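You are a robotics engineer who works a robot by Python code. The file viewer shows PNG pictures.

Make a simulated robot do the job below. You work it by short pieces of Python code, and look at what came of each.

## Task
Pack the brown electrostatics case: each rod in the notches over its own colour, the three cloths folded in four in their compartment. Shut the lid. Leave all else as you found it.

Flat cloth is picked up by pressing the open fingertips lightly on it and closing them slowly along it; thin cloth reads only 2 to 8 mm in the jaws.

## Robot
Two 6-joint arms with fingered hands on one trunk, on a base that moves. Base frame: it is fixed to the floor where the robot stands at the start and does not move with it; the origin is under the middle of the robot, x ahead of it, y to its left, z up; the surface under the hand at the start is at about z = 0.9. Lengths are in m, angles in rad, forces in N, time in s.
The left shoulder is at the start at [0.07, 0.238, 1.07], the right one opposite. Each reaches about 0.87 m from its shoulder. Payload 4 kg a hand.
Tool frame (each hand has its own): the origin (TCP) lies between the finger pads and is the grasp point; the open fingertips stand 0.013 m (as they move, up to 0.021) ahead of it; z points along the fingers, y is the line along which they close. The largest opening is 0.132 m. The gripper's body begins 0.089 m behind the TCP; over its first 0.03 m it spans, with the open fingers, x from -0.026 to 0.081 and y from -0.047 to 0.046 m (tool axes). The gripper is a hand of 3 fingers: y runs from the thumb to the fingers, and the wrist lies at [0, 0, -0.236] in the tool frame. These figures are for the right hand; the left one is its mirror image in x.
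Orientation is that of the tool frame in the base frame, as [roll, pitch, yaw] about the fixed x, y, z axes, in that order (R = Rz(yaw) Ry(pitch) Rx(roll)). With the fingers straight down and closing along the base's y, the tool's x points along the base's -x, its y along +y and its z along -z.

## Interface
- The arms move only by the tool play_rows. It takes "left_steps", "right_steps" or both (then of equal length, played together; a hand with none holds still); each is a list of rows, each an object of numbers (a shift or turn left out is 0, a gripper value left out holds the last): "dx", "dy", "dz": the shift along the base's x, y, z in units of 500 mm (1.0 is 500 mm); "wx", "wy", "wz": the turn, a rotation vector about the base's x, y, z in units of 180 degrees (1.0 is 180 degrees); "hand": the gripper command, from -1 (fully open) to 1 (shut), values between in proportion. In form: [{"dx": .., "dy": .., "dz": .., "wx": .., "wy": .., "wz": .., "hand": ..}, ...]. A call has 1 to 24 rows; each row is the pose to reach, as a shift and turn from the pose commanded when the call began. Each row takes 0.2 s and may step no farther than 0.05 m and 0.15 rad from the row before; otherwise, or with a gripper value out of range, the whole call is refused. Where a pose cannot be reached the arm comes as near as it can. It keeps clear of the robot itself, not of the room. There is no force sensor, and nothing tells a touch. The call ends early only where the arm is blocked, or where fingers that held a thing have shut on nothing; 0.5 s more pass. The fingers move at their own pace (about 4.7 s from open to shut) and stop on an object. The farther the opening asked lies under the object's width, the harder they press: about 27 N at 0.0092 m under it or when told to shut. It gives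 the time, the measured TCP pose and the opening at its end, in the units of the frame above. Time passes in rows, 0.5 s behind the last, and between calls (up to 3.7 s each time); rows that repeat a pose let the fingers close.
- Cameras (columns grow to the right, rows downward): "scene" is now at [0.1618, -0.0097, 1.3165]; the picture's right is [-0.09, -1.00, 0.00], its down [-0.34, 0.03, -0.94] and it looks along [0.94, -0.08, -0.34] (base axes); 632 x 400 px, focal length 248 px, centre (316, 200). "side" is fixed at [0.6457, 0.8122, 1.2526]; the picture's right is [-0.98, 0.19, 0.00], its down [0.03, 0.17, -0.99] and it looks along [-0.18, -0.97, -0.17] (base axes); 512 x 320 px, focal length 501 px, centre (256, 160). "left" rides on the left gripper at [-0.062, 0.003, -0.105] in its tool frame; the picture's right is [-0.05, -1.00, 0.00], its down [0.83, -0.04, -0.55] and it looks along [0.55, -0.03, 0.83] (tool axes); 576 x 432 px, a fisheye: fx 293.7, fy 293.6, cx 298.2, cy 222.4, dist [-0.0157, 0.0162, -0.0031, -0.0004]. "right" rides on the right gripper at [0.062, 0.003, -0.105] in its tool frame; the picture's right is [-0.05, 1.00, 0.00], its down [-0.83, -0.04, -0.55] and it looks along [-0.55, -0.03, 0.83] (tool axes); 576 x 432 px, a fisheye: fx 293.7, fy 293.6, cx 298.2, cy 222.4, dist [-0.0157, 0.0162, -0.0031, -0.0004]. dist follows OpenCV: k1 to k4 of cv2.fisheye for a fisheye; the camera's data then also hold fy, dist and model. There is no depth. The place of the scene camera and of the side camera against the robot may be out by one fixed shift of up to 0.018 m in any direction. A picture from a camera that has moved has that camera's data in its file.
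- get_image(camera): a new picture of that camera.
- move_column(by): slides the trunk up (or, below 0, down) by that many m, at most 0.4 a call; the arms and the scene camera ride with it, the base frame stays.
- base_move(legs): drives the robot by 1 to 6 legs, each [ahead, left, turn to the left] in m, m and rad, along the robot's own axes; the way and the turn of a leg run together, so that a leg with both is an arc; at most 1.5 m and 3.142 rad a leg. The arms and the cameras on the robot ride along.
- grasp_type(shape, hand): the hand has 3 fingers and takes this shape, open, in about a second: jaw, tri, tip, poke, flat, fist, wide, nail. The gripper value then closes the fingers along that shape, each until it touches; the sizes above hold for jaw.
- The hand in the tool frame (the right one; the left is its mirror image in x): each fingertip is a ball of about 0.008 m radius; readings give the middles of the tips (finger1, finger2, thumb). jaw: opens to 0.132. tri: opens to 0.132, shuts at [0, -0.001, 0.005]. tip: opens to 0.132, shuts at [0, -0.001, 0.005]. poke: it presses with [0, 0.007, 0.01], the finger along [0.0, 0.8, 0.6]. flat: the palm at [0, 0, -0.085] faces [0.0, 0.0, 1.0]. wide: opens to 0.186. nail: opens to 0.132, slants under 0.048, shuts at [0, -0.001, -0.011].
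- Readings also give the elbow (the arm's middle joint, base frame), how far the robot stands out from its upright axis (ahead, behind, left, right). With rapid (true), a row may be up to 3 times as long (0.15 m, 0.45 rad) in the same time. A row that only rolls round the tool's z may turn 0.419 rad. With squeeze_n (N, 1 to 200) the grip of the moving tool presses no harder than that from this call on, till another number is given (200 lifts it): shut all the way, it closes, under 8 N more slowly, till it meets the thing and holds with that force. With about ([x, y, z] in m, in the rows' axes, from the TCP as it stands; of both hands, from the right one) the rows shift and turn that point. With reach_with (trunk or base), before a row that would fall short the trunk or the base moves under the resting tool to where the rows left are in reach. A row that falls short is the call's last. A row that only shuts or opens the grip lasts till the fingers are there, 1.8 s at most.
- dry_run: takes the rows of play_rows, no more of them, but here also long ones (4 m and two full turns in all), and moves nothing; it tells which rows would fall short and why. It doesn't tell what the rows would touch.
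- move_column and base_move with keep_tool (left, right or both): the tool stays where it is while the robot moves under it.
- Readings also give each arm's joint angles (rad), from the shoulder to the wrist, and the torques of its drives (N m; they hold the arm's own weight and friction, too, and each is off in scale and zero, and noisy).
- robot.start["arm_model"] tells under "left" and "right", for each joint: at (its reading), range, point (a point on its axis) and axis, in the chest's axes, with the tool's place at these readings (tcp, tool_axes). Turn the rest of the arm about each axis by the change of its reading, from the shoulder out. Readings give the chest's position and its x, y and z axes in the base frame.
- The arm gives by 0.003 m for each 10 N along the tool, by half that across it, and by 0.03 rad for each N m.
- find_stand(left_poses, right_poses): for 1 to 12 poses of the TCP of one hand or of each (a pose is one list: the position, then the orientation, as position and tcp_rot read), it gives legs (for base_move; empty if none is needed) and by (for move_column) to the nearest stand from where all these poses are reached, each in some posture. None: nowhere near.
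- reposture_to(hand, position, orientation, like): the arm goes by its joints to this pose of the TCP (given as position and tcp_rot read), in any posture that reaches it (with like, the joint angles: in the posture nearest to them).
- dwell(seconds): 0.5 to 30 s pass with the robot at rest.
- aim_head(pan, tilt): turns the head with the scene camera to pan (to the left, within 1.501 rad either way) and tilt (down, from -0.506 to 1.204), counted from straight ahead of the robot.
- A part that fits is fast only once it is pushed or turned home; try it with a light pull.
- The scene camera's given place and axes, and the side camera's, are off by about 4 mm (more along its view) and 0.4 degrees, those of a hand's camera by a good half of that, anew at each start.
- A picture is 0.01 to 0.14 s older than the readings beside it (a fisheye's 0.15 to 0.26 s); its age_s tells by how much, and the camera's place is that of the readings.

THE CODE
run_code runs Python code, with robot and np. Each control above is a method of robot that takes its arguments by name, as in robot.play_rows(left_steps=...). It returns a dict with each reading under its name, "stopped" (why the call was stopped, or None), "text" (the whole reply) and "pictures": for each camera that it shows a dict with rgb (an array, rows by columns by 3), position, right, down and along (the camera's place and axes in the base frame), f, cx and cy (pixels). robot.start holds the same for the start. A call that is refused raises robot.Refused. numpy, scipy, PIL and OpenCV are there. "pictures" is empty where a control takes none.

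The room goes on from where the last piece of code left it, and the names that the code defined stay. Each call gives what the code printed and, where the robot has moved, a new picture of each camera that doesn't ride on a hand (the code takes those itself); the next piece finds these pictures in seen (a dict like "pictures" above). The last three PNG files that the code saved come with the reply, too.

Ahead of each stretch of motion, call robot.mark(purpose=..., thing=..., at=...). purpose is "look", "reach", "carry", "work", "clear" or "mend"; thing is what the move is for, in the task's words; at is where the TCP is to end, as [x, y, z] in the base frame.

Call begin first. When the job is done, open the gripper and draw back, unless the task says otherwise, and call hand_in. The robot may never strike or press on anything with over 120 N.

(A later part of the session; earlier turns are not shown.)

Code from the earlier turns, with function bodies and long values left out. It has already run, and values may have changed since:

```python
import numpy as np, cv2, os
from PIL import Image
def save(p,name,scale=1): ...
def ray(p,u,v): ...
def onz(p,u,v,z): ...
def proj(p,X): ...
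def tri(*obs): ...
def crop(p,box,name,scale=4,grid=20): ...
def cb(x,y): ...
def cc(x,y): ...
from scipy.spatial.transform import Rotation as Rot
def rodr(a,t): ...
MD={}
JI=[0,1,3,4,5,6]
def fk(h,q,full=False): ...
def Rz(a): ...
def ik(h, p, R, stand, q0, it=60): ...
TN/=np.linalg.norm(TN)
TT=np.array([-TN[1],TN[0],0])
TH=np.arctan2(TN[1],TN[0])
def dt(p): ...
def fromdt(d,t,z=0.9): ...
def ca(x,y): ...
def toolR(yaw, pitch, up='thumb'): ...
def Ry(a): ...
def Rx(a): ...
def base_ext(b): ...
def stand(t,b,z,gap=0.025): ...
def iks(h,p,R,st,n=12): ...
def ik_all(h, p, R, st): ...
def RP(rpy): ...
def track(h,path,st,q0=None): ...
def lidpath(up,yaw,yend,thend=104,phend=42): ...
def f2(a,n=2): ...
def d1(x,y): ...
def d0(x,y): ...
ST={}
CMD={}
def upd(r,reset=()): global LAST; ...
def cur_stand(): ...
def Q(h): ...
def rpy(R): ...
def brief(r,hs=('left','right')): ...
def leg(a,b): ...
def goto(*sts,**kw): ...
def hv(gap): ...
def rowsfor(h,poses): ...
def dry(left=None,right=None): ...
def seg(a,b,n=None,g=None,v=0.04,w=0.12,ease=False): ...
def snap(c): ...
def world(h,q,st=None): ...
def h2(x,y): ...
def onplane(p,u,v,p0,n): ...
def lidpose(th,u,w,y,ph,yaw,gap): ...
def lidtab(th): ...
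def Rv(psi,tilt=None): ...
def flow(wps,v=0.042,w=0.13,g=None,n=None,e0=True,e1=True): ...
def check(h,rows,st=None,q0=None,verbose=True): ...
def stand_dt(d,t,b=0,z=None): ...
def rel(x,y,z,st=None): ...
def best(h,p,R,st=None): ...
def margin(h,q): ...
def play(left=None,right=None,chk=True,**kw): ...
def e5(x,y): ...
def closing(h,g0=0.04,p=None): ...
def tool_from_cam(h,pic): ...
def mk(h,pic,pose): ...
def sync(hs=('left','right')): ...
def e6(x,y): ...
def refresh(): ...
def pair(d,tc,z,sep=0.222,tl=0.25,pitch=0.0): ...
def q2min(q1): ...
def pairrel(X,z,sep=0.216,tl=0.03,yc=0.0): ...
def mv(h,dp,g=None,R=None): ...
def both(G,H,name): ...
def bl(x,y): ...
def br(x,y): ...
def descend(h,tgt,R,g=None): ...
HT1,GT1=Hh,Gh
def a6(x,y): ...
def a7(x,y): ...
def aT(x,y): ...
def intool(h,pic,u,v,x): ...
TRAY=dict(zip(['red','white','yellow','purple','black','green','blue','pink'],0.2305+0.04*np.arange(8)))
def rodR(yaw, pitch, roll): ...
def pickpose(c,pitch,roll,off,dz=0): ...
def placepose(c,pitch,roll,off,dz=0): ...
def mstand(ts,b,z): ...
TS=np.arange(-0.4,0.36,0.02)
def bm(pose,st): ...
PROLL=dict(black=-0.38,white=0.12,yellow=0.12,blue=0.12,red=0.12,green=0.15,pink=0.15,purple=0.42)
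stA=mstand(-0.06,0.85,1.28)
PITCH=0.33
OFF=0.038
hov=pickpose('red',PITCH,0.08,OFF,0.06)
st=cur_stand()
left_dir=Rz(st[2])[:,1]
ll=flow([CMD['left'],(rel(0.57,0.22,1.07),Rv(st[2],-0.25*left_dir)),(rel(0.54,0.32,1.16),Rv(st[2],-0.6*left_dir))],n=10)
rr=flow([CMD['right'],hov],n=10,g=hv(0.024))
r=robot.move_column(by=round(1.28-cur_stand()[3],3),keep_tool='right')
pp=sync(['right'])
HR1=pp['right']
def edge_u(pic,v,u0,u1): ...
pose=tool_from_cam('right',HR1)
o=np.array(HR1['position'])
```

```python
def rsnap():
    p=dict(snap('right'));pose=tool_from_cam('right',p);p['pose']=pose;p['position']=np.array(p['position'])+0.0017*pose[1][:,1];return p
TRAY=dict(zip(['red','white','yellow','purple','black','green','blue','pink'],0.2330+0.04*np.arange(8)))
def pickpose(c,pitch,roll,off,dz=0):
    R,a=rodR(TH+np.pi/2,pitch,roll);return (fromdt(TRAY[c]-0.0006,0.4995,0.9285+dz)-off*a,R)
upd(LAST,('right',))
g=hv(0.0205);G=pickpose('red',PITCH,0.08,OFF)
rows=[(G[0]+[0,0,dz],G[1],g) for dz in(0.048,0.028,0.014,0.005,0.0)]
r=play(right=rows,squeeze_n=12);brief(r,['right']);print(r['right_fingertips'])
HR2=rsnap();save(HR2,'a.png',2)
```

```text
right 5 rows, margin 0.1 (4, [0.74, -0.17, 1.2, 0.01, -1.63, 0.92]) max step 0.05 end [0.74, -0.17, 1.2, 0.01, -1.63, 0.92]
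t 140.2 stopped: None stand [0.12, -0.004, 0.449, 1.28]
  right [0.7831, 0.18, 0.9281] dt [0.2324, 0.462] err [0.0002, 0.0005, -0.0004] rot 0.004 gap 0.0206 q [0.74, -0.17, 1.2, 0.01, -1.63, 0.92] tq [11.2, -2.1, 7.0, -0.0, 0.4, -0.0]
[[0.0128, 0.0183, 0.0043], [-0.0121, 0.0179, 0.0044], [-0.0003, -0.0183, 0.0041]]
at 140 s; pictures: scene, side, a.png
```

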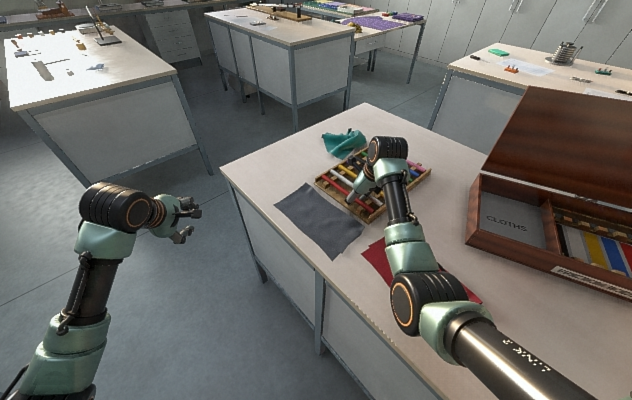

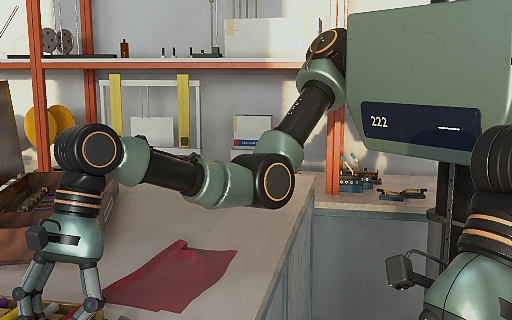

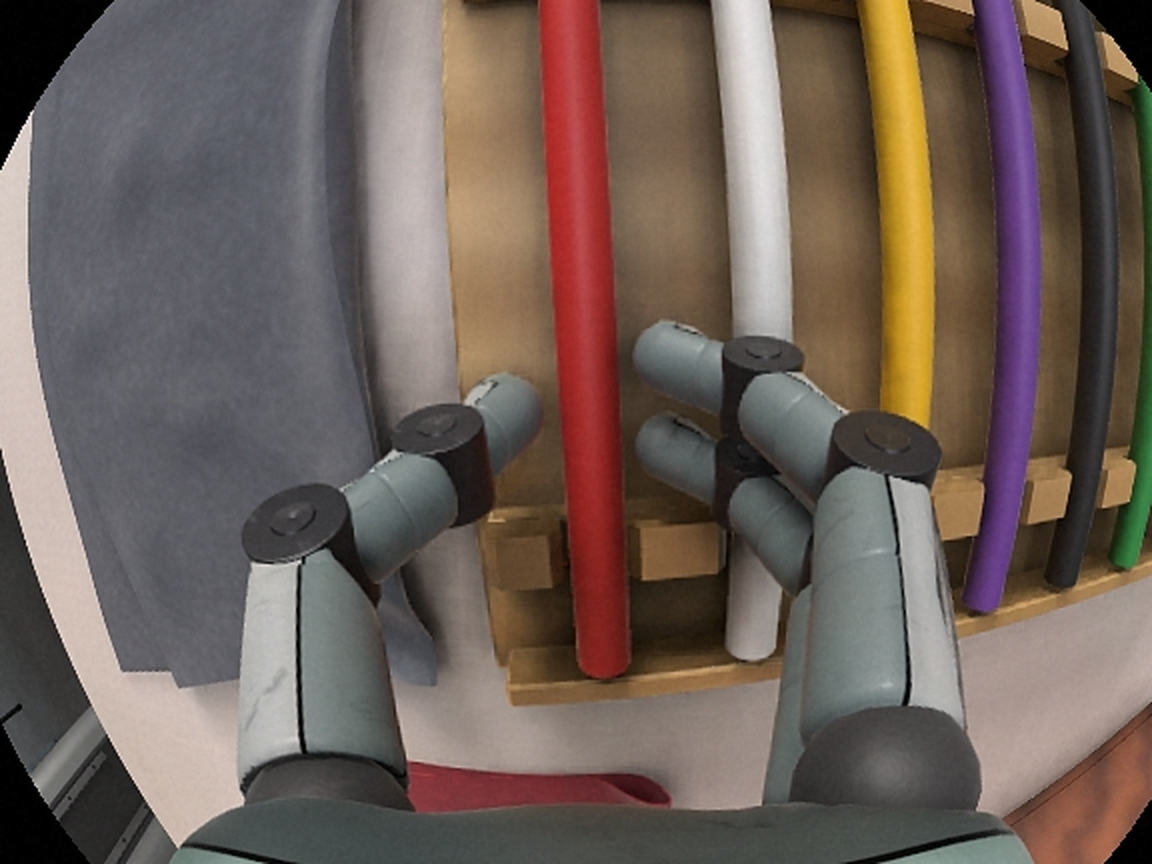

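```python
robot.mark(purpose='carry',thing='red rod',at=f2(placepose('red',PITCH,0.12,OFF)[0],3))
r=play(right=[(G[0],G[1],1.0)]*2,chk=False);brief(r,['right']);print(r['right_fingertips'])
HR3=rsnap()
rows=[(G[0]+[0,0,dz],G[1],None) for dz in(0.005,0.018,0.04,0.065)]
r=play(right=rows);brief(r,['right']);print(r['right_fingertips'])
HR4=rsnap();both(HR3,HR4,'a.png');crop(snap('side'),(0,200,200,320),'b.png',6)
```

```text
t 141.6 stopped: None stand [0.12, -0.004, 0.449, 1.28]
  right [0.7824, 0.1795, 0.9276] dt [0.232, 0.4613] err [-0.0005, -0.0, -0.0009] rot 0.004 gap 0.0092 q [0.73, -0.17, 1.2, 0.01, -1.63, 0.92] tq [11.7, -1.6, 7.5, 0.2, 0.2, -0.0]
[[0.0118, 0.0119, 0.0041], [-0.0119, 0.0104, 0.0044], [0.0003, -0.0129, 0.0039]]
right 4 rows, margin 0.11 (0, [0.74, -0.17, 1.2, 0.01, -1.64, 0.92]) max step 0.06 end [0.82, -0.17, 1.27, 0.01, -1.78, 0.94]
t 142.9 stopped: None stand [0.12, -0.004, 0.449, 1.28]
  right [0.7828, 0.18, 0.9934] dt [0.2321, 0.4619] err [-0.0001, 0.0005, -0.0001] rot 0.005 gap 0.009 q [0.82, -0.18, 1.27, 0.0, -1.78, 0.93] tq [12.6, -1.9, 6.6, 0.3, 0.4, 0.0]
[[0.0118, 0.0119, 0.0041], [-0.0119, 0.0098, 0.0047], [-0.0002, -0.0128, 0.0028]]
at 143 s; pictures: scene, side, a.png, b.png
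```

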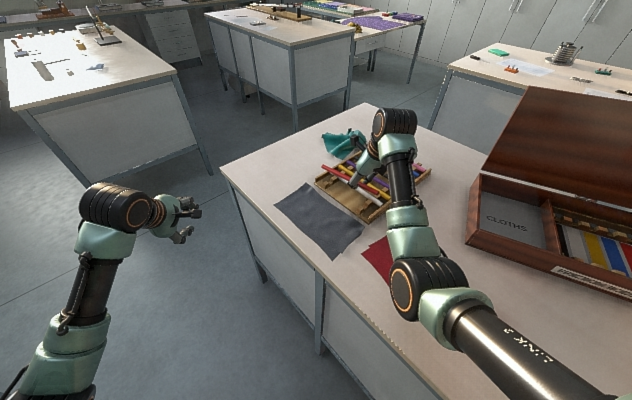

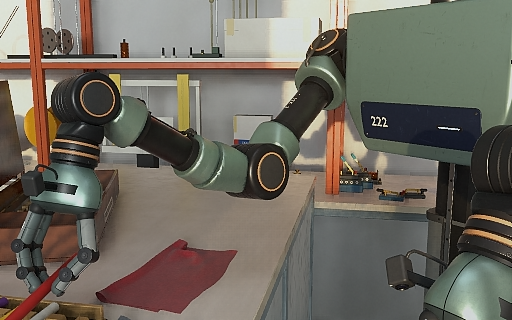

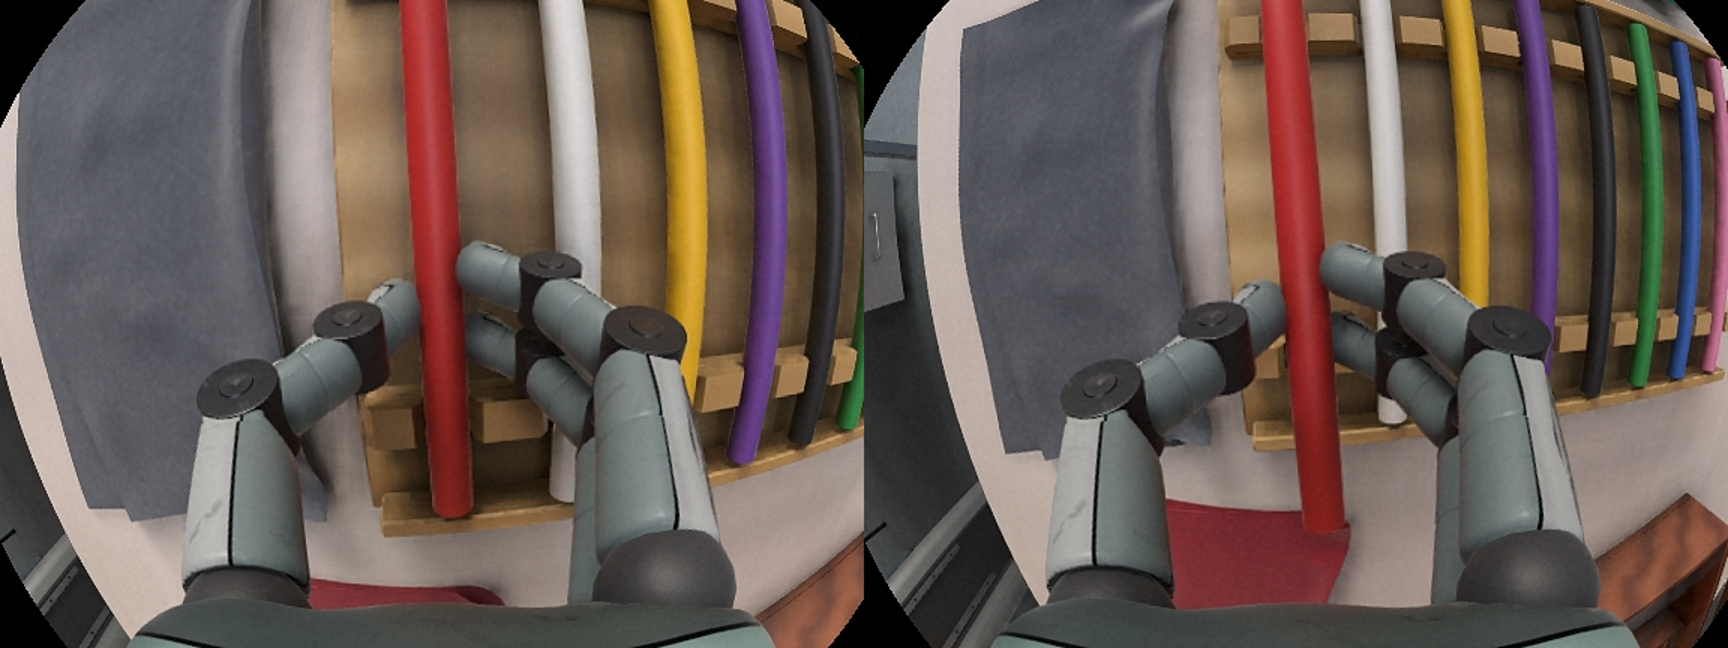

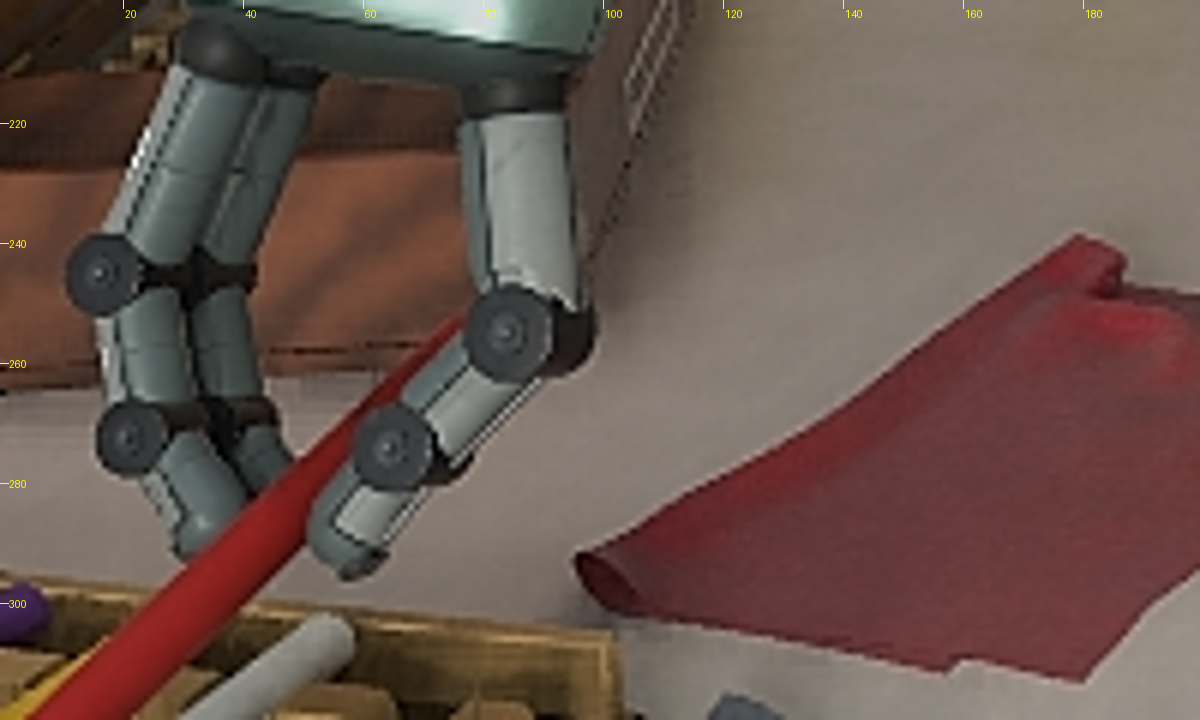

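```python
def rod_edges(pic,vs,uc,half=24):
    im=cv2.GaussianBlur(pic['rgb'].astype(np.float32),(0,0),0.7);out=[]
    for v in vs:
        u=int(round(uc(v)));row=im[v-1:v+2].mean(0);g=np.linalg.norm(np.diff(row,axis=0),axis=1)
        e=[]
        for a,b in((u-half,u-7),(u+7,u+half)):
            i=a+np.argmax(g[a:b]);y0,y1,y2=g[i-1:i+2];e.append(i+0.5+0.5*(y0-y2)/(y0-2*y1+y2))
        out.append((v,e[0],e[1]))
    return np.array(out)
def rod_fit(pic,E,rad=None,z=None):
    o=np.array(pic['position']);N=[]
    for k in(1,2):
        D=np.array([ray(pic,e[k],e[0]) for e in E]);w=np.ones(len(D))
        for it in range(6):
            n=np.linalg.svd(D*w[:,None])[2][-1];res=D@n*293;w=1/np.sqrt(1+(res/0.3)**2)
        if n@np.array(pic['right'])<0: n=-n
        N.append(n)
    a=np.cross(N[0],N[1]);a/=np.linalg.norm(a)
    if a@np.array(pic['down'])>0: a=-a
    half=np.arccos(N[0]@N[1])/2;m=(N[0]+N[1]);m/=np.linalg.norm(m);u=np.cross(m,a)
    if u@np.array(pic['along'])<0: u=-u
    dist=rad/np.sin(half) if rad else (z-o[2])/u[2]
    return o+u*dist,a,dist*np.sin(half),m
uc=lambda v: 284+v*0.052
vs=list(range(4,150,4))+list(range(245,256,3))+list(range(296,328,4))
for nm,p in(('HR2',HR2),('HR3',HR3)):
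    E=rod_edges(p,vs,uc,21);c,a,rad,m=rod_fit(p,E,z=0.925);print(nm,dt(c),c[2],[a@TN,a@TT,a[2]],rad)
E=rod_edges(HR4,vs,lambda v: 280+v*0.074,21);c,a,rad,m=rod_fit(HR4,E,rad=0.0066);print(dt(c),c[2],[a@TN,a@TT,a[2]],rad)
HR5=rsnap();E=rod_edges(HR5,vs,lambda v: 280+v*0.074,21);c,a,rad,m=rod_fit(HR5,E,rad=0.0066);print(dt(c),c[2],[a@TN,a@TT,a[2]],rad)
Image.fromarray(np.hstack([p['rgb'][300:380,270:340] for p in(HR2,HR3,HR4,HR5)])).resize((1680,480),Image.BICUBIC).save('a.png')
```

```text
HR2 [0.2329 0.4785] 0.925 [np.float64(0.0006397322250570432), np.float64(0.9977225540310949), np.float64(-0.06744846862864397)] 0.006448313128238578
HR3 [0.2319 0.4776] 0.925 [np.float64(-0.003920159761438146), np.float64(0.9976100959511849), np.float64(-0.06898354009263642)] 0.006628252830026362
[0.2324 0.4697] 0.9899163497880049 [np.float64(-0.02255598879557207), np.float64(0.9902849737114812), np.float64(-0.13721114463011072)] 0.0066
[0.2324 0.4695] 0.9899109754020685 [np.float64(-0.0225954633797257), np.float64(0.9900697068801181), np.float64(-0.1387494884782378)] 0.0066
at 143 s; pictures: a.png
```

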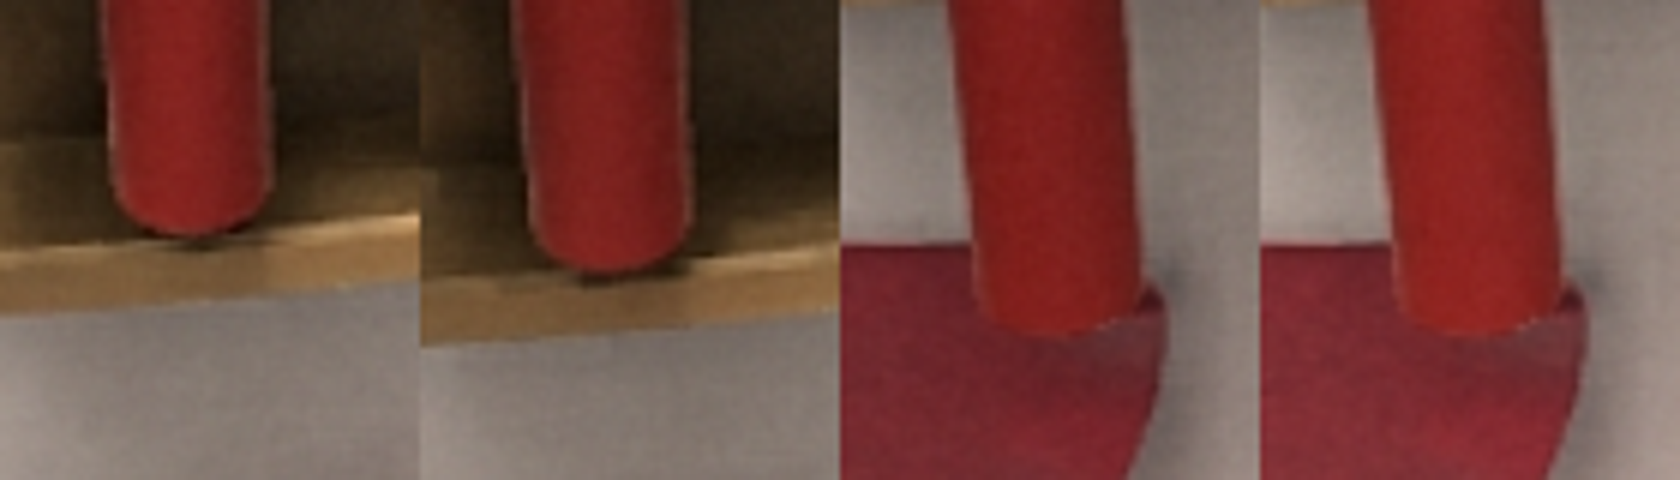

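```python
def transfer(h,goal,zmid=1.03,g=None):
    p0,R0=CMD[h];p1,R1=goal
    Rm=lambda s: Rot.from_rotvec(Rot.from_matrix(R1@R0.T).as_rotvec()*s).as_matrix()@R0
    W=[(p0,R0)]
    for s in(0.25,0.75):
        p=p0+(p1-p0)*s;p[2]=zmid;W.append((p,Rm(s)))
    W.append((p1,R1))
    return flow(W,v=0.047,w=0.14,g=g)
H_=placepose('red',PITCH+0.07,0.12,OFF,0.062)
rows=transfer('right',H_,1.025)
r=play(right=rows);brief(r,['right']);print(r['right_fingertips'])
HP1=rsnap();save(HP1,'a.png',2);crop(snap('side'),(0,100,160,240),'b.png',7);crop(snap('scene'),(470,150,632,330),'c.png',6)
```

```text
right row 12 no ik [0.841, -0.381, 1.024]
Traceback (most recent call last):
  File "code69", line 12, in <module>
    r=play(right=rows);brief(r,['right']);print(r['right_fingertips'])
  File "code28", line 14, in play
    assert t.startswith('every row'),t
           ~~~~~~~~~~~~^^^^^^^^^^^^^
AssertionError: right hand would fall short: row 13, 14, 15, 16, 17 (row 13: the arm can't take that pose from this posture; short by 0.01 m and 0.017 rad; another posture of the arm reaches the last pose; with reach_with the robot looks for a place from which the rows are in reach)
right fingertips at the last pose, as now bent (base frame): [[0.87, -0.544, 0.991], [0.848, -0.543, 0.981], [0.859, -0.519, 0.985]]
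at 143 s; pictures: scene, side
```

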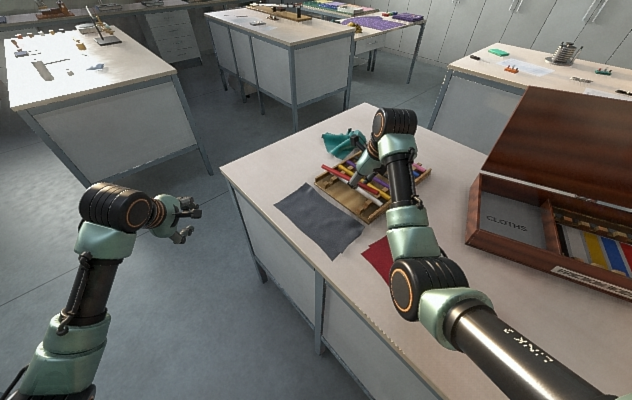

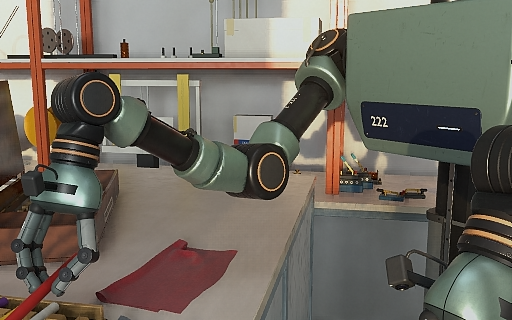

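```python
def show(h,rows,st=None):
    st=st or cur_stand();keep=MD[h]['rng'].copy();MD[h]['rng']=np.array([[-9,9]]*7)
    try:
        for x in rows:
            s=[q for q in ik_all(h,x[0],x[1],st) if q[5]<0 and q[1]<np.pi/2];print(f2(x[0],3),[f2(q[JI]) for q in s])
    finally: MD[h]['rng']=keep
show('right',rows[::2]+rows[-1:])
```

```text
[0.785, 0.157, 0.999] [[0.79, -0.14, 1.34, 0.03, -1.82, 0.95]]
[0.794, 0.073, 1.018] [[0.72, 0.03, 1.55, 0.14, -1.94, 1.05]]
[0.803, -0.017, 1.025] [[0.64, 0.27, 1.69, 0.33, -1.97, 1.21]]
[0.813, -0.108, 1.025] [[0.54, 0.56, 1.75, 0.57, -1.9, 1.39]]
[0.822, -0.199, 1.025] [[0.41, 0.87, 1.74, 0.82, -1.73, 1.56]]
[0.832, -0.29, 1.025] [[0.22, 1.2, 1.67, 1.06, -1.47, 1.68]]
[0.841, -0.381, 1.024] []
[0.851, -0.47, 1.007] []
[0.857, -0.532, 0.99] [[0.06, 1.39, 1.05, 1.28, -1.13, 1.53]]
[0.857, -0.532, 0.99] [[0.06, 1.39, 1.05, 1.28, -1.13, 1.53]]
at 143 s; pictures: none, as the robot has not moved
```

```python
def transfer(h,goal,zmid=1.02,g=None,start=None,st=None,verbose=True):
    st=st or cur_stand();p0,R0=start or CMD[h];p1,R1=goal
    pick=lambda p,R:min([q for q in ik_all(h,p,R,st) if q[5]<0 and q[1]<np.pi/2],key=lambda q:abs(q[4]))
    qa,qb=pick(p0,R0),pick(p1,R1);W=[(p0,R0)]
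    for s in(0.12,0.3,0.5,0.7,0.88):
        w=world(h,qa+(qb-qa)*s,st)[2][4];R=Rot.from_rotvec(Rot.from_matrix(R1@R0.T).as_rotvec()*min(1,s*1.1)).as_matrix()@R0
        p=w+0.2364*R[:,2];p[2]=zmid if 0.2<s<0.8 else (0.5*zmid+0.5*max(zmid-0.01,p0[2] if s<0.5 else p1[2]))
        W.append((p,R))
    W.append((p1,R1));rows=flow(W,v=0.047,w=0.14,g=g)
    if verbose: print('max x',round(max(x[0][0] for x in rows),3),'far end x',round(max((x[0]+0.15*x[1][:,0])[0] for x in rows),3))
    return rows
H_=placepose('red',PITCH+0.05,0.08,OFF,0.062)
rows=transfer('right',H_,1.012);show('right',rows[::2]+rows[-1:]);print(dry(right=rows)[:200])
```

```text
max x 0.894 far end x 1.022
[0.796, 0.161, 0.998] [[0.83, -0.13, 1.27, 0.04, -1.79, 0.96]]
[0.837, 0.083, 1.008] [[0.83, 0.05, 1.31, 0.15, -1.81, 1.04]]
[0.868, -0.006, 1.012] [[0.8, 0.24, 1.34, 0.28, -1.8, 1.13]]
[0.885, -0.098, 1.012] [[0.74, 0.45, 1.37, 0.43, -1.78, 1.23]]
[0.894, -0.191, 1.012] [[0.67, 0.67, 1.37, 0.59, -1.71, 1.32]]
[0.892, -0.285, 1.012] [[0.56, 0.89, 1.34, 0.76, -1.61, 1.41]]
[0.886, -0.378, 1.012] [[0.45, 1.09, 1.25, 0.93, -1.48, 1.48]]
[0.872, -0.471, 1.008] [[0.29, 1.26, 1.13, 1.1, -1.33, 1.55]]
[0.857, -0.532, 0.99] [[0.17, 1.33, 0.99, 1.24, -1.2, 1.47]]
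[0.857, -0.532, 0.99] [[0.17, 1.33, 0.99, 1.24, -1.2, 1.47]]
every row is in reach
right fingertips at the last pose, as now bent (base frame): [[0.87, -0.544, 0.99], [0.848, -0.543, 0.981], [0.859, -0.519, 0.986]]
at 143 s; pictures: scene, side
```

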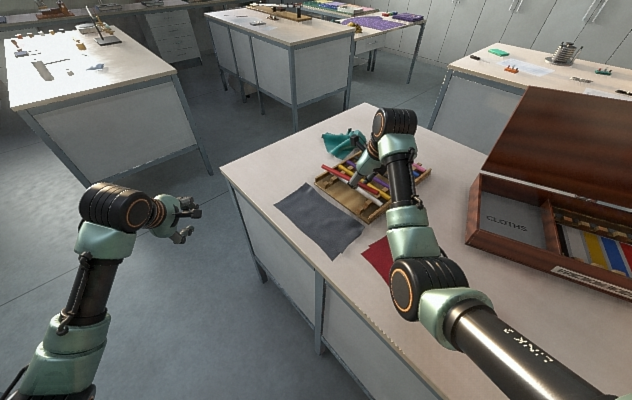

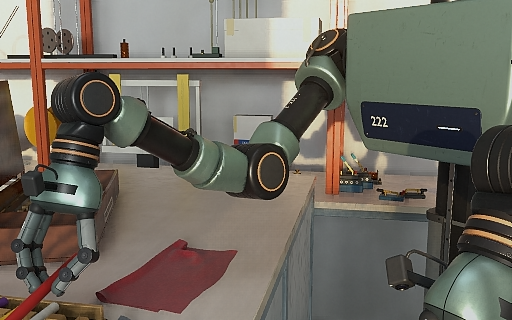

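```python
def transfer(h,goal,zmid=1.012,g=None,start=None,st=None,xmax=0.866,rodlen=0.148):
    st=st or cur_stand();p0,R0=start or CMD[h];p1,R1=goal
    pick=lambda p,R:min([q for q in ik_all(h,p,R,st) if q[5]<0 and q[1]<np.pi/2],key=lambda q:abs(q[4]))
    qa,qb=pick(p0,R0),pick(p1,R1);W=[(p0,R0)]
    for s in(0.12,0.3,0.5,0.7,0.88):
        w=world(h,qa+(qb-qa)*s,st)[2][4];R=Rot.from_rotvec(Rot.from_matrix(R1@R0.T).as_rotvec()*min(1,s*1.1)).as_matrix()@R0
        p=w+0.2364*R[:,2];p[2]=zmid if 0.2<s<0.8 else (0.5*zmid+0.5*max(zmid-0.01,p0[2] if s<0.5 else p1[2]))
        if p[1]<-0.05:
            ax=R[:2,0]/np.linalg.norm(R[:2,0]);p[0]=min(p[0],xmax+rodlen*(1-ax[0]))
        W.append((p,R))
    W.append((p1,R1));return flow(W,v=0.047,w=0.14,g=g)
rows=transfer('right',H_)
print(max((x[0][0]+0.148*x[1][0,0]/np.linalg.norm(x[1][:2,0])) for x in rows))
r=play(right=rows);brief(r,['right']);print(r['right_fingertips'])
HP1=rsnap();save(HP1,'a.png',2);crop(snap('side'),(0,100,160,240),'b.png',7);crop(snap('scene'),(470,150,632,330),'c.png',6)
```

```text
1.0166256671241634
right 17 rows, margin 0.16 (0, [0.83, -0.13, 1.27, 0.04, -1.79, 0.96]) max step 0.13 end [0.17, 1.33, 0.99, 1.24, -1.2, 1.47]
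t 147.3 stopped: None stand [0.12, -0.007, 0.449, 1.28]
  right [0.8578, -0.5316, 0.9895] dt [0.5699, -0.1689] err [0.0007, -0.0001, -0.0005] rot 0.007 gap 0.0092 q [0.2, 1.32, 1.0, 1.21, -1.22, 1.47] tq [4.6, 14.9, 2.3, 0.0, 0.5, 0.0]
[[0.0118, 0.0119, 0.0041], [-0.0119, 0.0098, 0.0047], [-0.0002, -0.0128, 0.0028]]
at 147 s; pictures: scene, side, a.png, b.png, c.png
```

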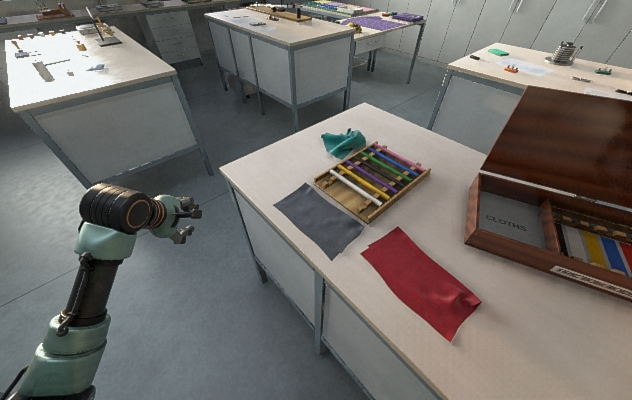

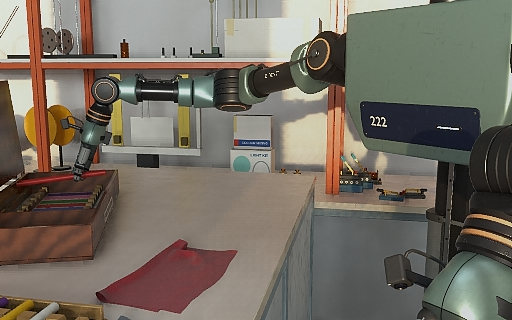

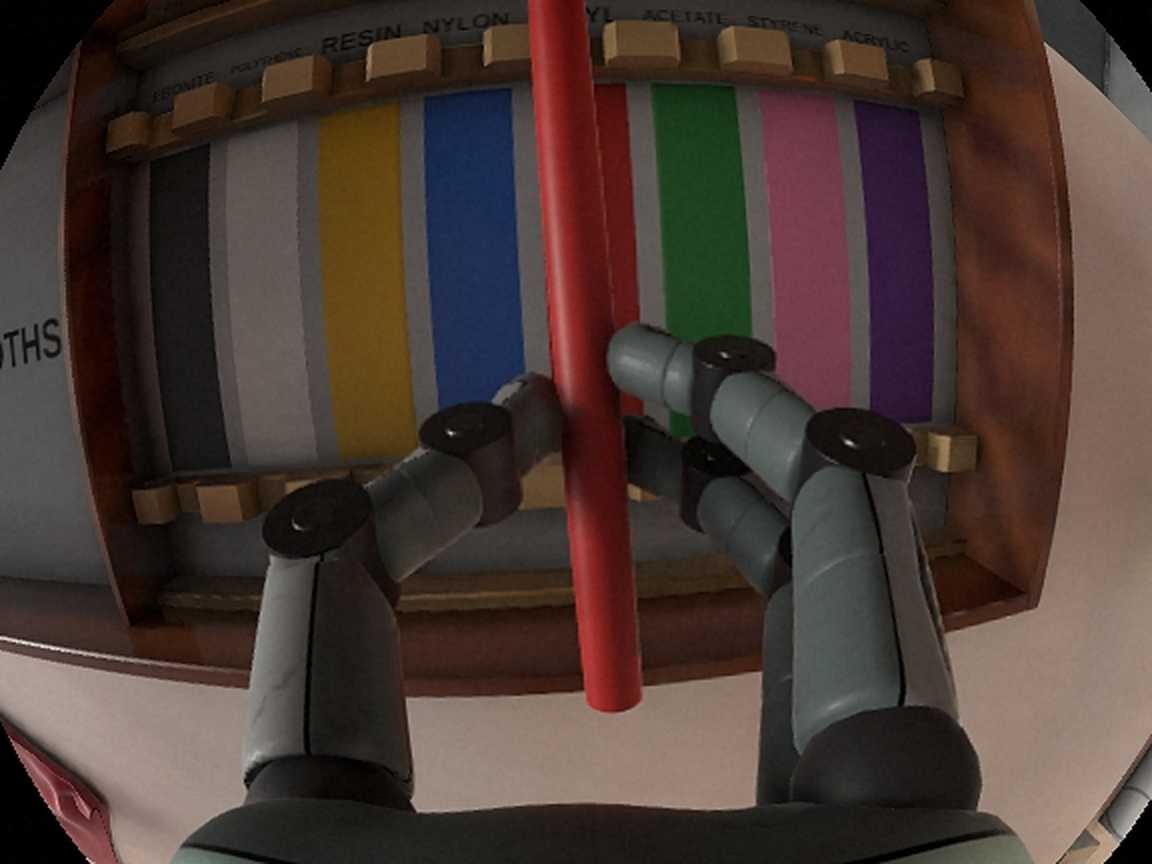

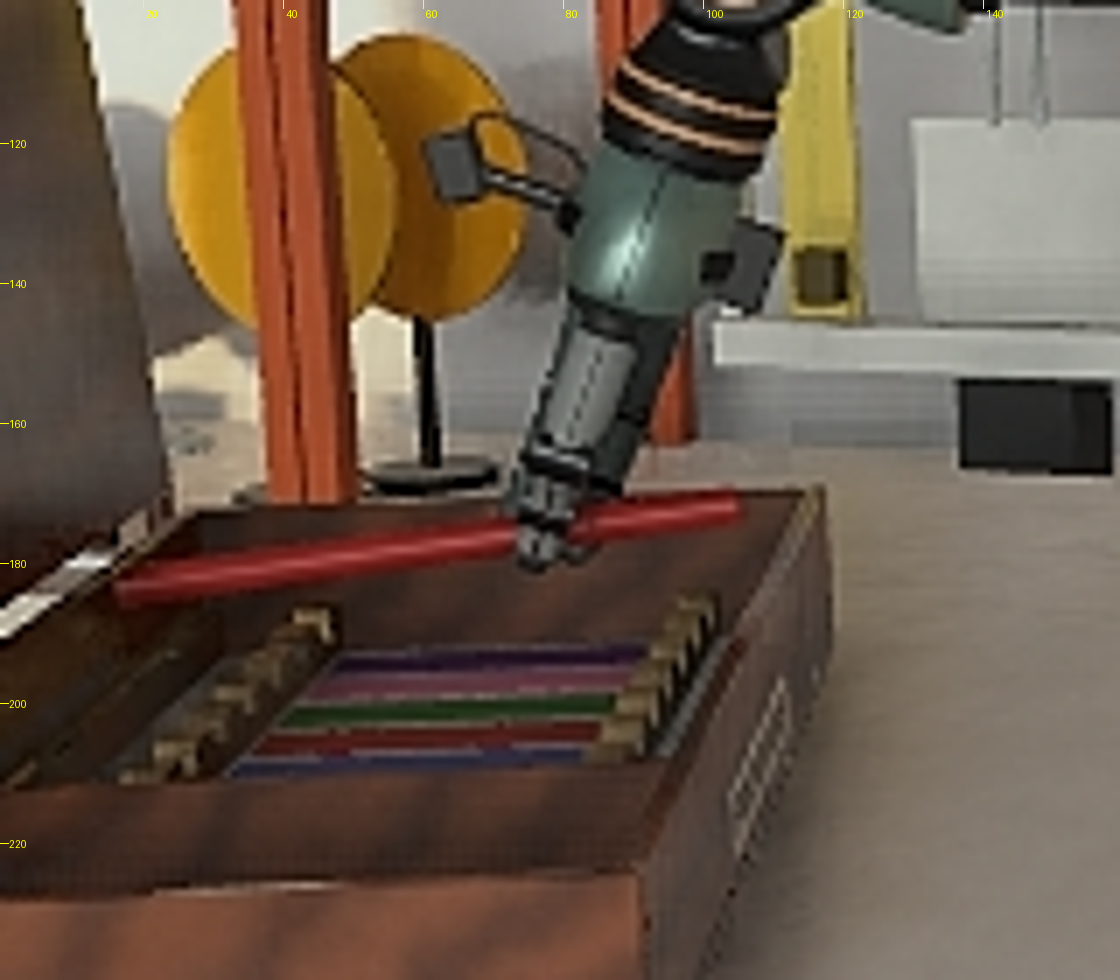

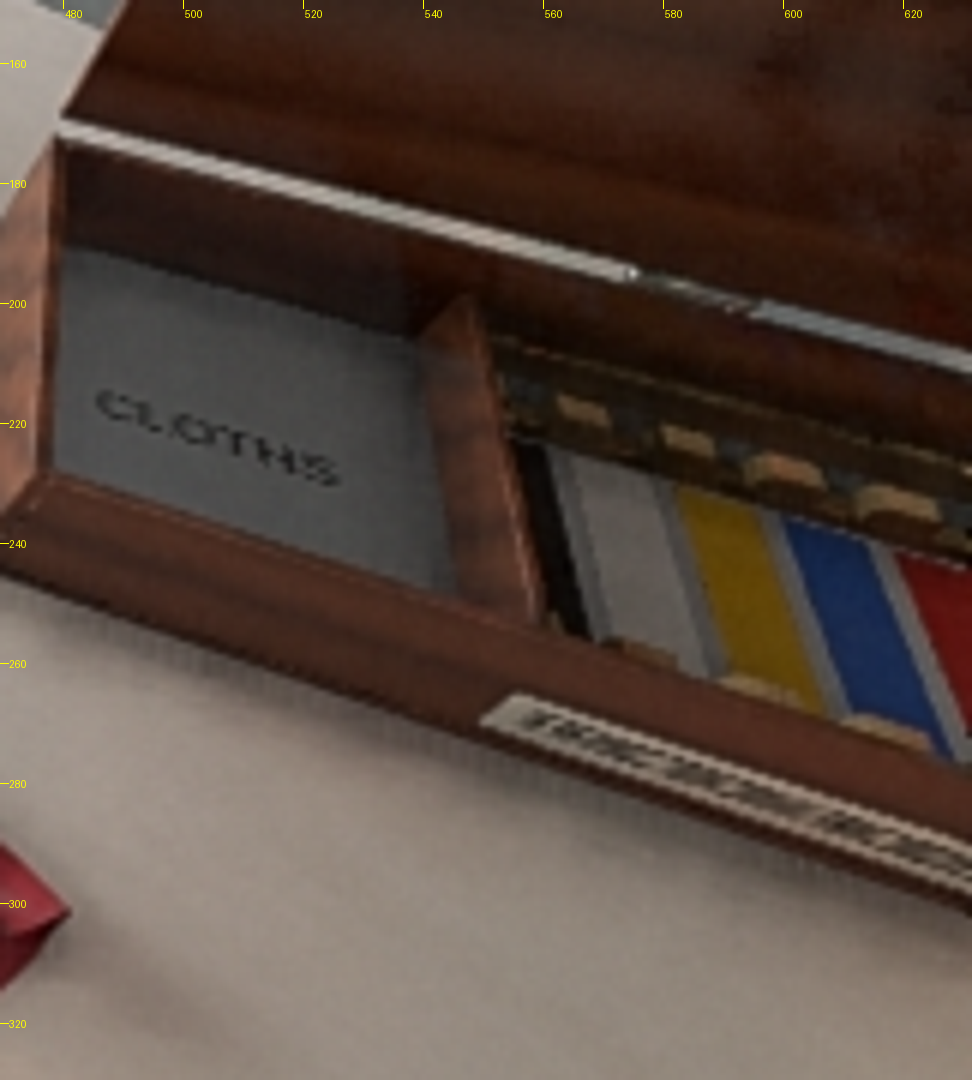

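```python
SDp=snap('side')
im=Image.fromarray(np.clip((HP1['rgb']/255.)**0.6*255,0,255).astype(np.uint8));HPb=dict(HP1);HPb['rgb']=np.array(im)
crop(HPb,(20,0,300,110),'a.png',6,20);crop(HPb,(280,0,560,110),'b.png',6,20);crop(HPb,(40,200,540,370),'c.png',3.5,20)
for z in (0.904,0.907,0.910):
    print(z)
    for nm,L in (('far',[(210,146),(319,112),(398,97),(424,95),(511,89),(626,86),(652,85),(735,87),(760,91),(835,99),(855,103),(918,113)]),('near',[(173,470),(231,467),(339,459),(870,424),(932,420)])):
        print(nm,[f2(onz(HP1,*h2(*q),z)[:2],4) for q in L])
```

```text
0.904
far [[0.9655, -0.392], [0.9678, -0.4418], [0.9677, -0.4734], [0.9669, -0.4833], [0.9651, -0.5152], [0.964, -0.5566], [0.9644, -0.5661], [0.9647, -0.5977], [0.9637, -0.6075], [0.9635, -0.6394], [0.9629, -0.6485], [0.963, -0.6797]]
near [[0.8355, -0.3586], [0.8348, -0.3905], [0.8346, -0.4406], [0.8327, -0.647], [0.8325, -0.6788]]
0.907
far [[0.9642, -0.394], [0.9665, -0.4431], [0.9664, -0.4742], [0.9656, -0.484], [0.9638, -0.5154], [0.9627, -0.5561], [0.9631, -0.5656], [0.9634, -0.5967], [0.9624, -0.6064], [0.9622, -0.6378], [0.9616, -0.6467], [0.9617, -0.6775]]
near [[0.8361, -0.3611], [0.8354, -0.3925], [0.8352, -0.4419], [0.8334, -0.6453], [0.8331, -0.6766]]
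0.91
far [[0.9629, -0.3959], [0.9652, -0.4443], [0.9651, -0.475], [0.9642, -0.4846], [0.9626, -0.5156], [0.9615, -0.5557], [0.9618, -0.565], [0.9621, -0.5956], [0.9612, -0.6052], [0.961, -0.6362], [0.9604, -0.645], [0.9605, -0.6753]]
near [[0.8367, -0.3636], [0.836, -0.3945], [0.8359, -0.4431], [0.834, -0.6435], [0.8338, -0.6744]]
at 147 s; pictures: a.png, b.png, c.png
```

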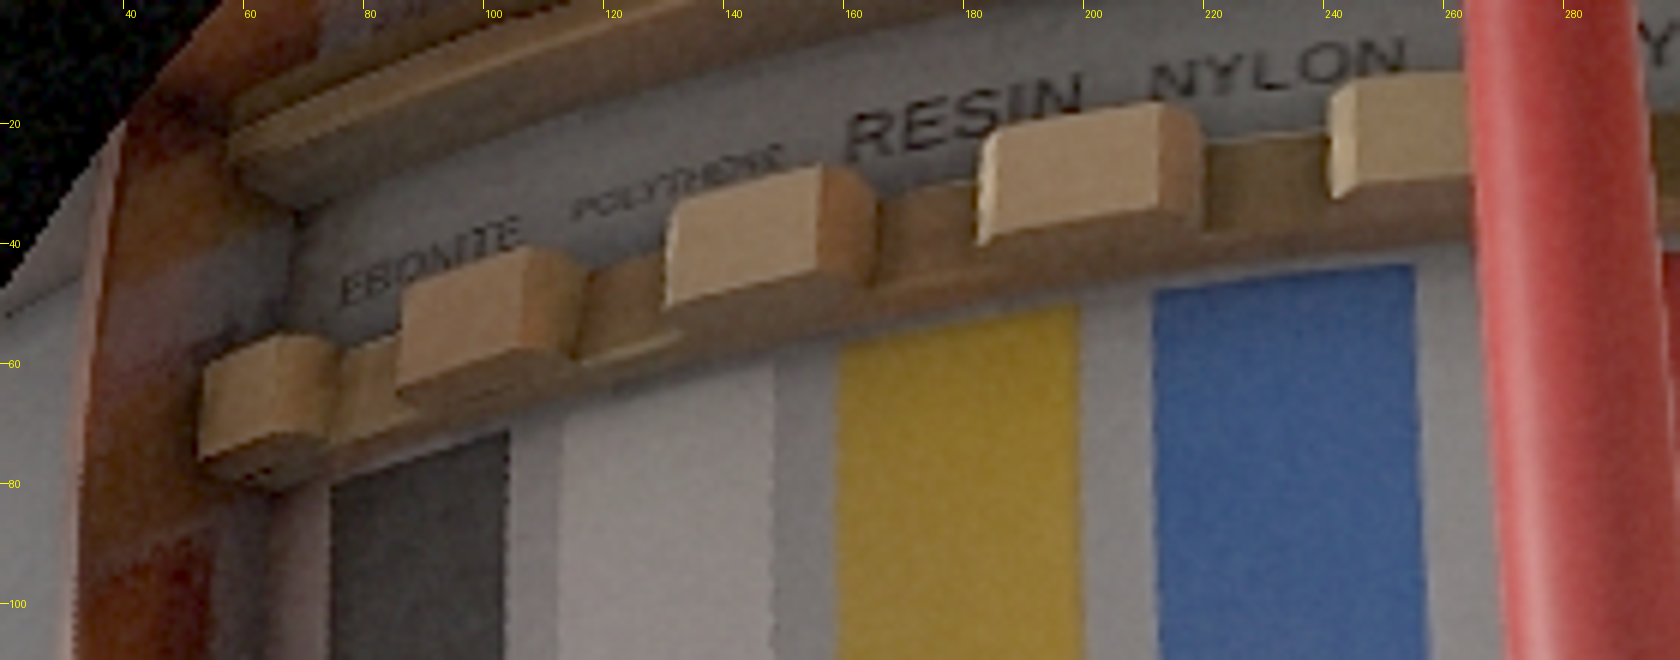

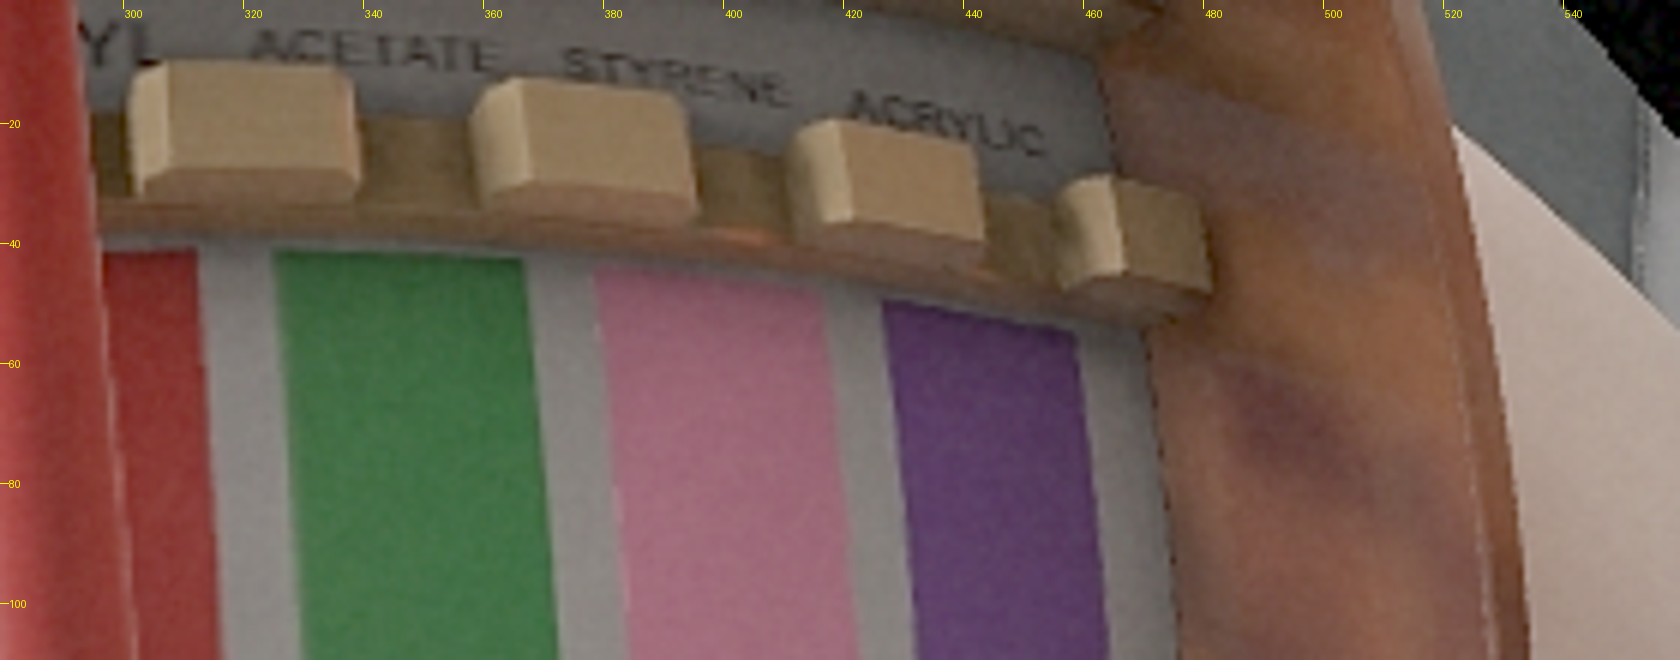

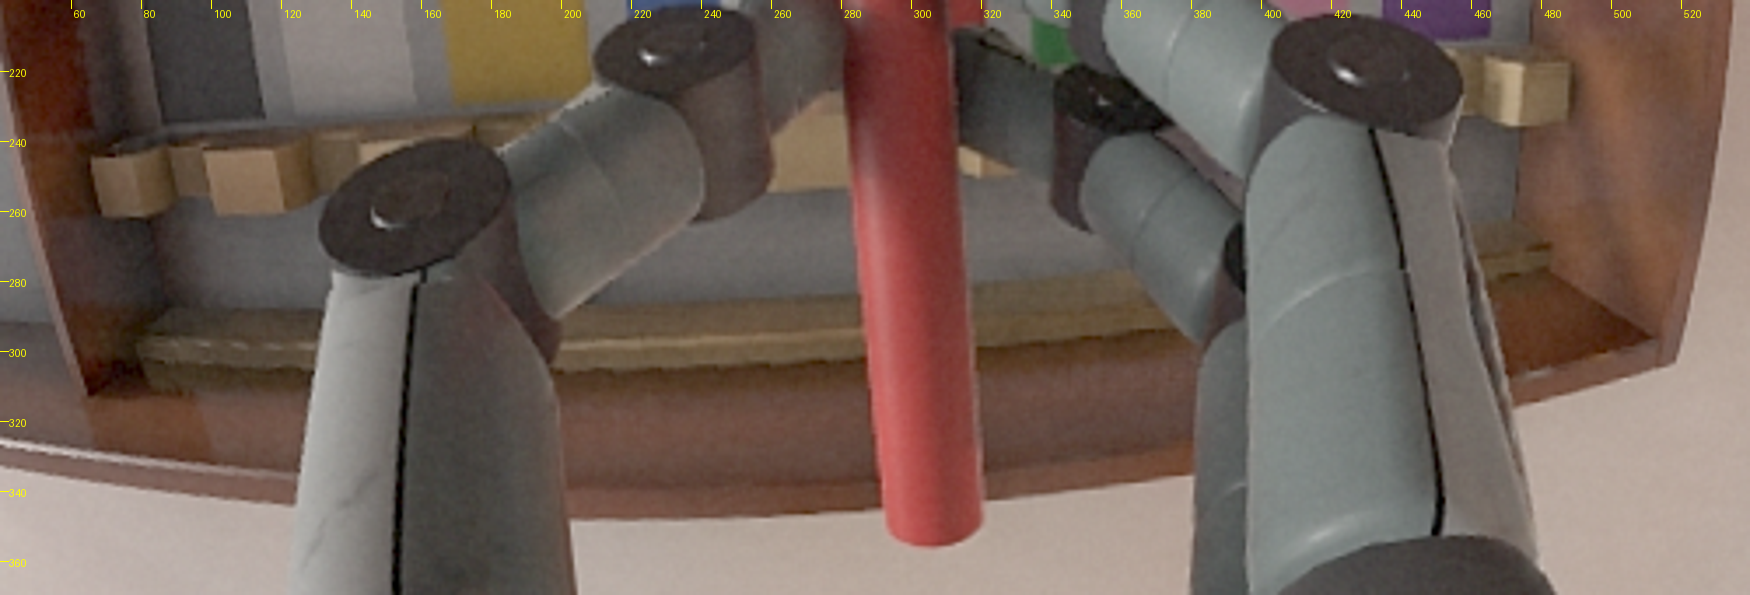

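```python
def ac(x,y): return (40+x/3.5-.5,200+y/3.5-.5)
def aa(x,y): return (20+x/6-.5,y/6-.5)
def ab(x,y): return (280+x/6-.5,y/6-.5)
print('near stop floor',onz(HP1,*ac(720,300),.909),'top in',[onz(HP1,*ac(720,338),z)[0] for z in(.925,.93,.935)],'top out',[onz(HP1,*ac(720,362),z)[0] for z in(.925,.93,.935)])
print('front wall top in/out',onz(HP1,*ac(720,490),.967),onz(HP1,*ac(720,518),.967))
print('far stop floor',onz(HP1,*aa(500,128),.909),onz(HP1,*ab(1000,28),.909),'top',[onz(HP1,*aa(480,72),z)[0] for z in(.925,.93,.935)])
print('right wall floor',onz(HP1,*ab(1165,480),.909),'top in',[onz(HP1,*ab(1460,420),z)[1] for z in(.96,.967)])
print('divider floor',onz(HP1,*aa(268,500),.909),'top',[onz(HP1,*aa(85,500),z)[1] for z in(.95,.955,.96,.967)])
print('tooth r/g top',[f2(onz(HP1,*ab(*q),.925)[:2],4) for q in[(170,62),(335,66),(172,168),(335,172)]],'notch',[f2(onz(HP1,*ab(*q),.918)[:2],4) for q in[(362,205),(478,208)]])
E=rod_edges(HP1,vs,lambda v: 279.5+v*0.076,21);c,a,rad,m=rod_fit(HP1,E,rad=0.0066);print('rod',c,a,m)
def sd(x,y): return (x/7-.5,100+y/7-.5)
fa=onplane(SDp,*sd(118,593),[0,-0.532,0],np.array([0,1.,0]));ne=onplane(SDp,*sd(741,506),[0,-0.532,0],np.array([0,1.,0]));th=onplane(SDp,*sd(540,548),[0,-0.519,0],np.array([0,1.,0]))
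print('side',fa,ne,np.linalg.norm(fa-ne),(fa-ne)/np.linalg.norm(fa-ne),'thumb',th,ST['right'][0]+ST['right'][1]@np.array(LAST['right_fingertips'][2]))
print('side stripes',onplane(SDp,*sd(330,665),[0,-0.66,0],np.array([0,1.,0])),onplane(SDp,*sd(640,655),[0,-0.66,0],np.array([0,1.,0])))
# near end: its lowest outline point lies on the lower or upper rim of the end face
for sl in(-0.07,-0.10,-0.13):
    ax=np.array([1,a[1],sl]);ax/=np.linalg.norm(ax);p=c+ax*0;d=ray(HP1,306.2,355.6);o=HP1['position']
    X=onplane(HP1,306.2,355.6,c+[0,0,0.0066],np.cross(ax,[0,1,0]));print(sl,X)
```

```text
near stop floor [ 0.7887 -0.4949  0.909 ] top in [np.float64(0.78737814220464), np.float64(0.7898193565091183), np.float64(0.7922605708135965)] top out [np.float64(0.7819355893270231), np.float64(0.784524106936064), np.float64(0.787112624545105)]
front wall top in/out [ 0.7792 -0.4995  0.967 ] [ 0.7733 -0.4986  0.967 ]
far stop floor [ 1.0131 -0.3893  0.909 ] [ 1.0104 -0.6729  0.909 ] top [np.float64(1.0126569825018668), np.float64(1.009000999706008), np.float64(1.0053450169101497)]
right wall floor [ 0.9422 -0.6888  0.909 ] top in [np.float64(-0.6972950518968958), np.float64(-0.6893525556859703)]
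divider floor [ 0.9667 -0.3509  0.909 ] top [np.float64(-0.35408128384478876), np.float64(-0.3595061352412905), np.float64(-0.3649309866377922), np.float64(-0.3725257785928946)]
tooth r/g top [[0.9813, -0.5522], [0.981, -0.5709], [0.9669, -0.5514], [0.9665, -0.5695]] notch [[0.9655, -0.5739], [0.9658, -0.5878]]
rod [ 0.8654 -0.5322  0.992 ] [ 0.9945  0.0137 -0.1036] [ 0.0178 -0.9991  0.0389]
side [ 1.0164 -0.532   0.9721] [ 0.7958 -0.532   0.9964] 0.22197497275890168 [ 0.994   0.     -0.1095] thumb [ 0.8665 -0.519   0.9857] [ 0.8588 -0.5191  0.9858]
side stripes [ 0.9738 -0.66    0.9123] [ 0.8532 -0.66    0.911 ]
-0.07 [ 0.7932 -0.5325  1.0037]
-0.1 [ 0.7948 -0.5324  1.0057]
-0.13 [ 0.7963 -0.5323  1.0076]
at 147 s; pictures: none, as the robot has not moved
```

```python
upd(LAST,('right',))
p0,R0=CMD['right'];Rt=Rz(-0.024)@R0;pt=np.array([p0[0]-0.003,p0[1]-0.0064,0.929])
rows=[(pt+[0.001,0.002,0.052],Rz(-0.015)@R0,None),(pt+[0,0,0.036],Rt,None),(pt+[0,0,0.022],Rt,None),(pt+[0,0,0.014],Rt,None)]
r=play(right=rows);brief(r,['right'])
def bright(p,gam=0.65):
    q=dict(p);q['rgb']=np.clip((p['rgb']/255.)**gam*255,0,255).astype(np.uint8);return q
HP2=rsnap();save(bright(HP2),'a.png',2);crop(snap('side'),(0,130,160,240),'b.png',7)
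```

```text
right 4 rows, margin 0.26 (0, [0.19, 1.31, 0.98, 1.21, -1.21, 1.47]) max step 0.03 end [0.2, 1.24, 0.93, 1.15, -1.16, 1.45]
t 148.5 stopped: None stand [0.12, -0.007, 0.449, 1.28]
  right [0.8552, -0.5381, 0.9429] dt [0.57, -0.1759] err [0.0004, -0.0001, -0.0001] rot 0.011 gap 0.0092 q [0.18, 1.25, 0.93, 1.18, -1.15, 1.44] tq [5.2, 14.3, 2.3, -0.1, 0.5, -0.0]
at 148 s; pictures: scene, side, a.png, b.png
```

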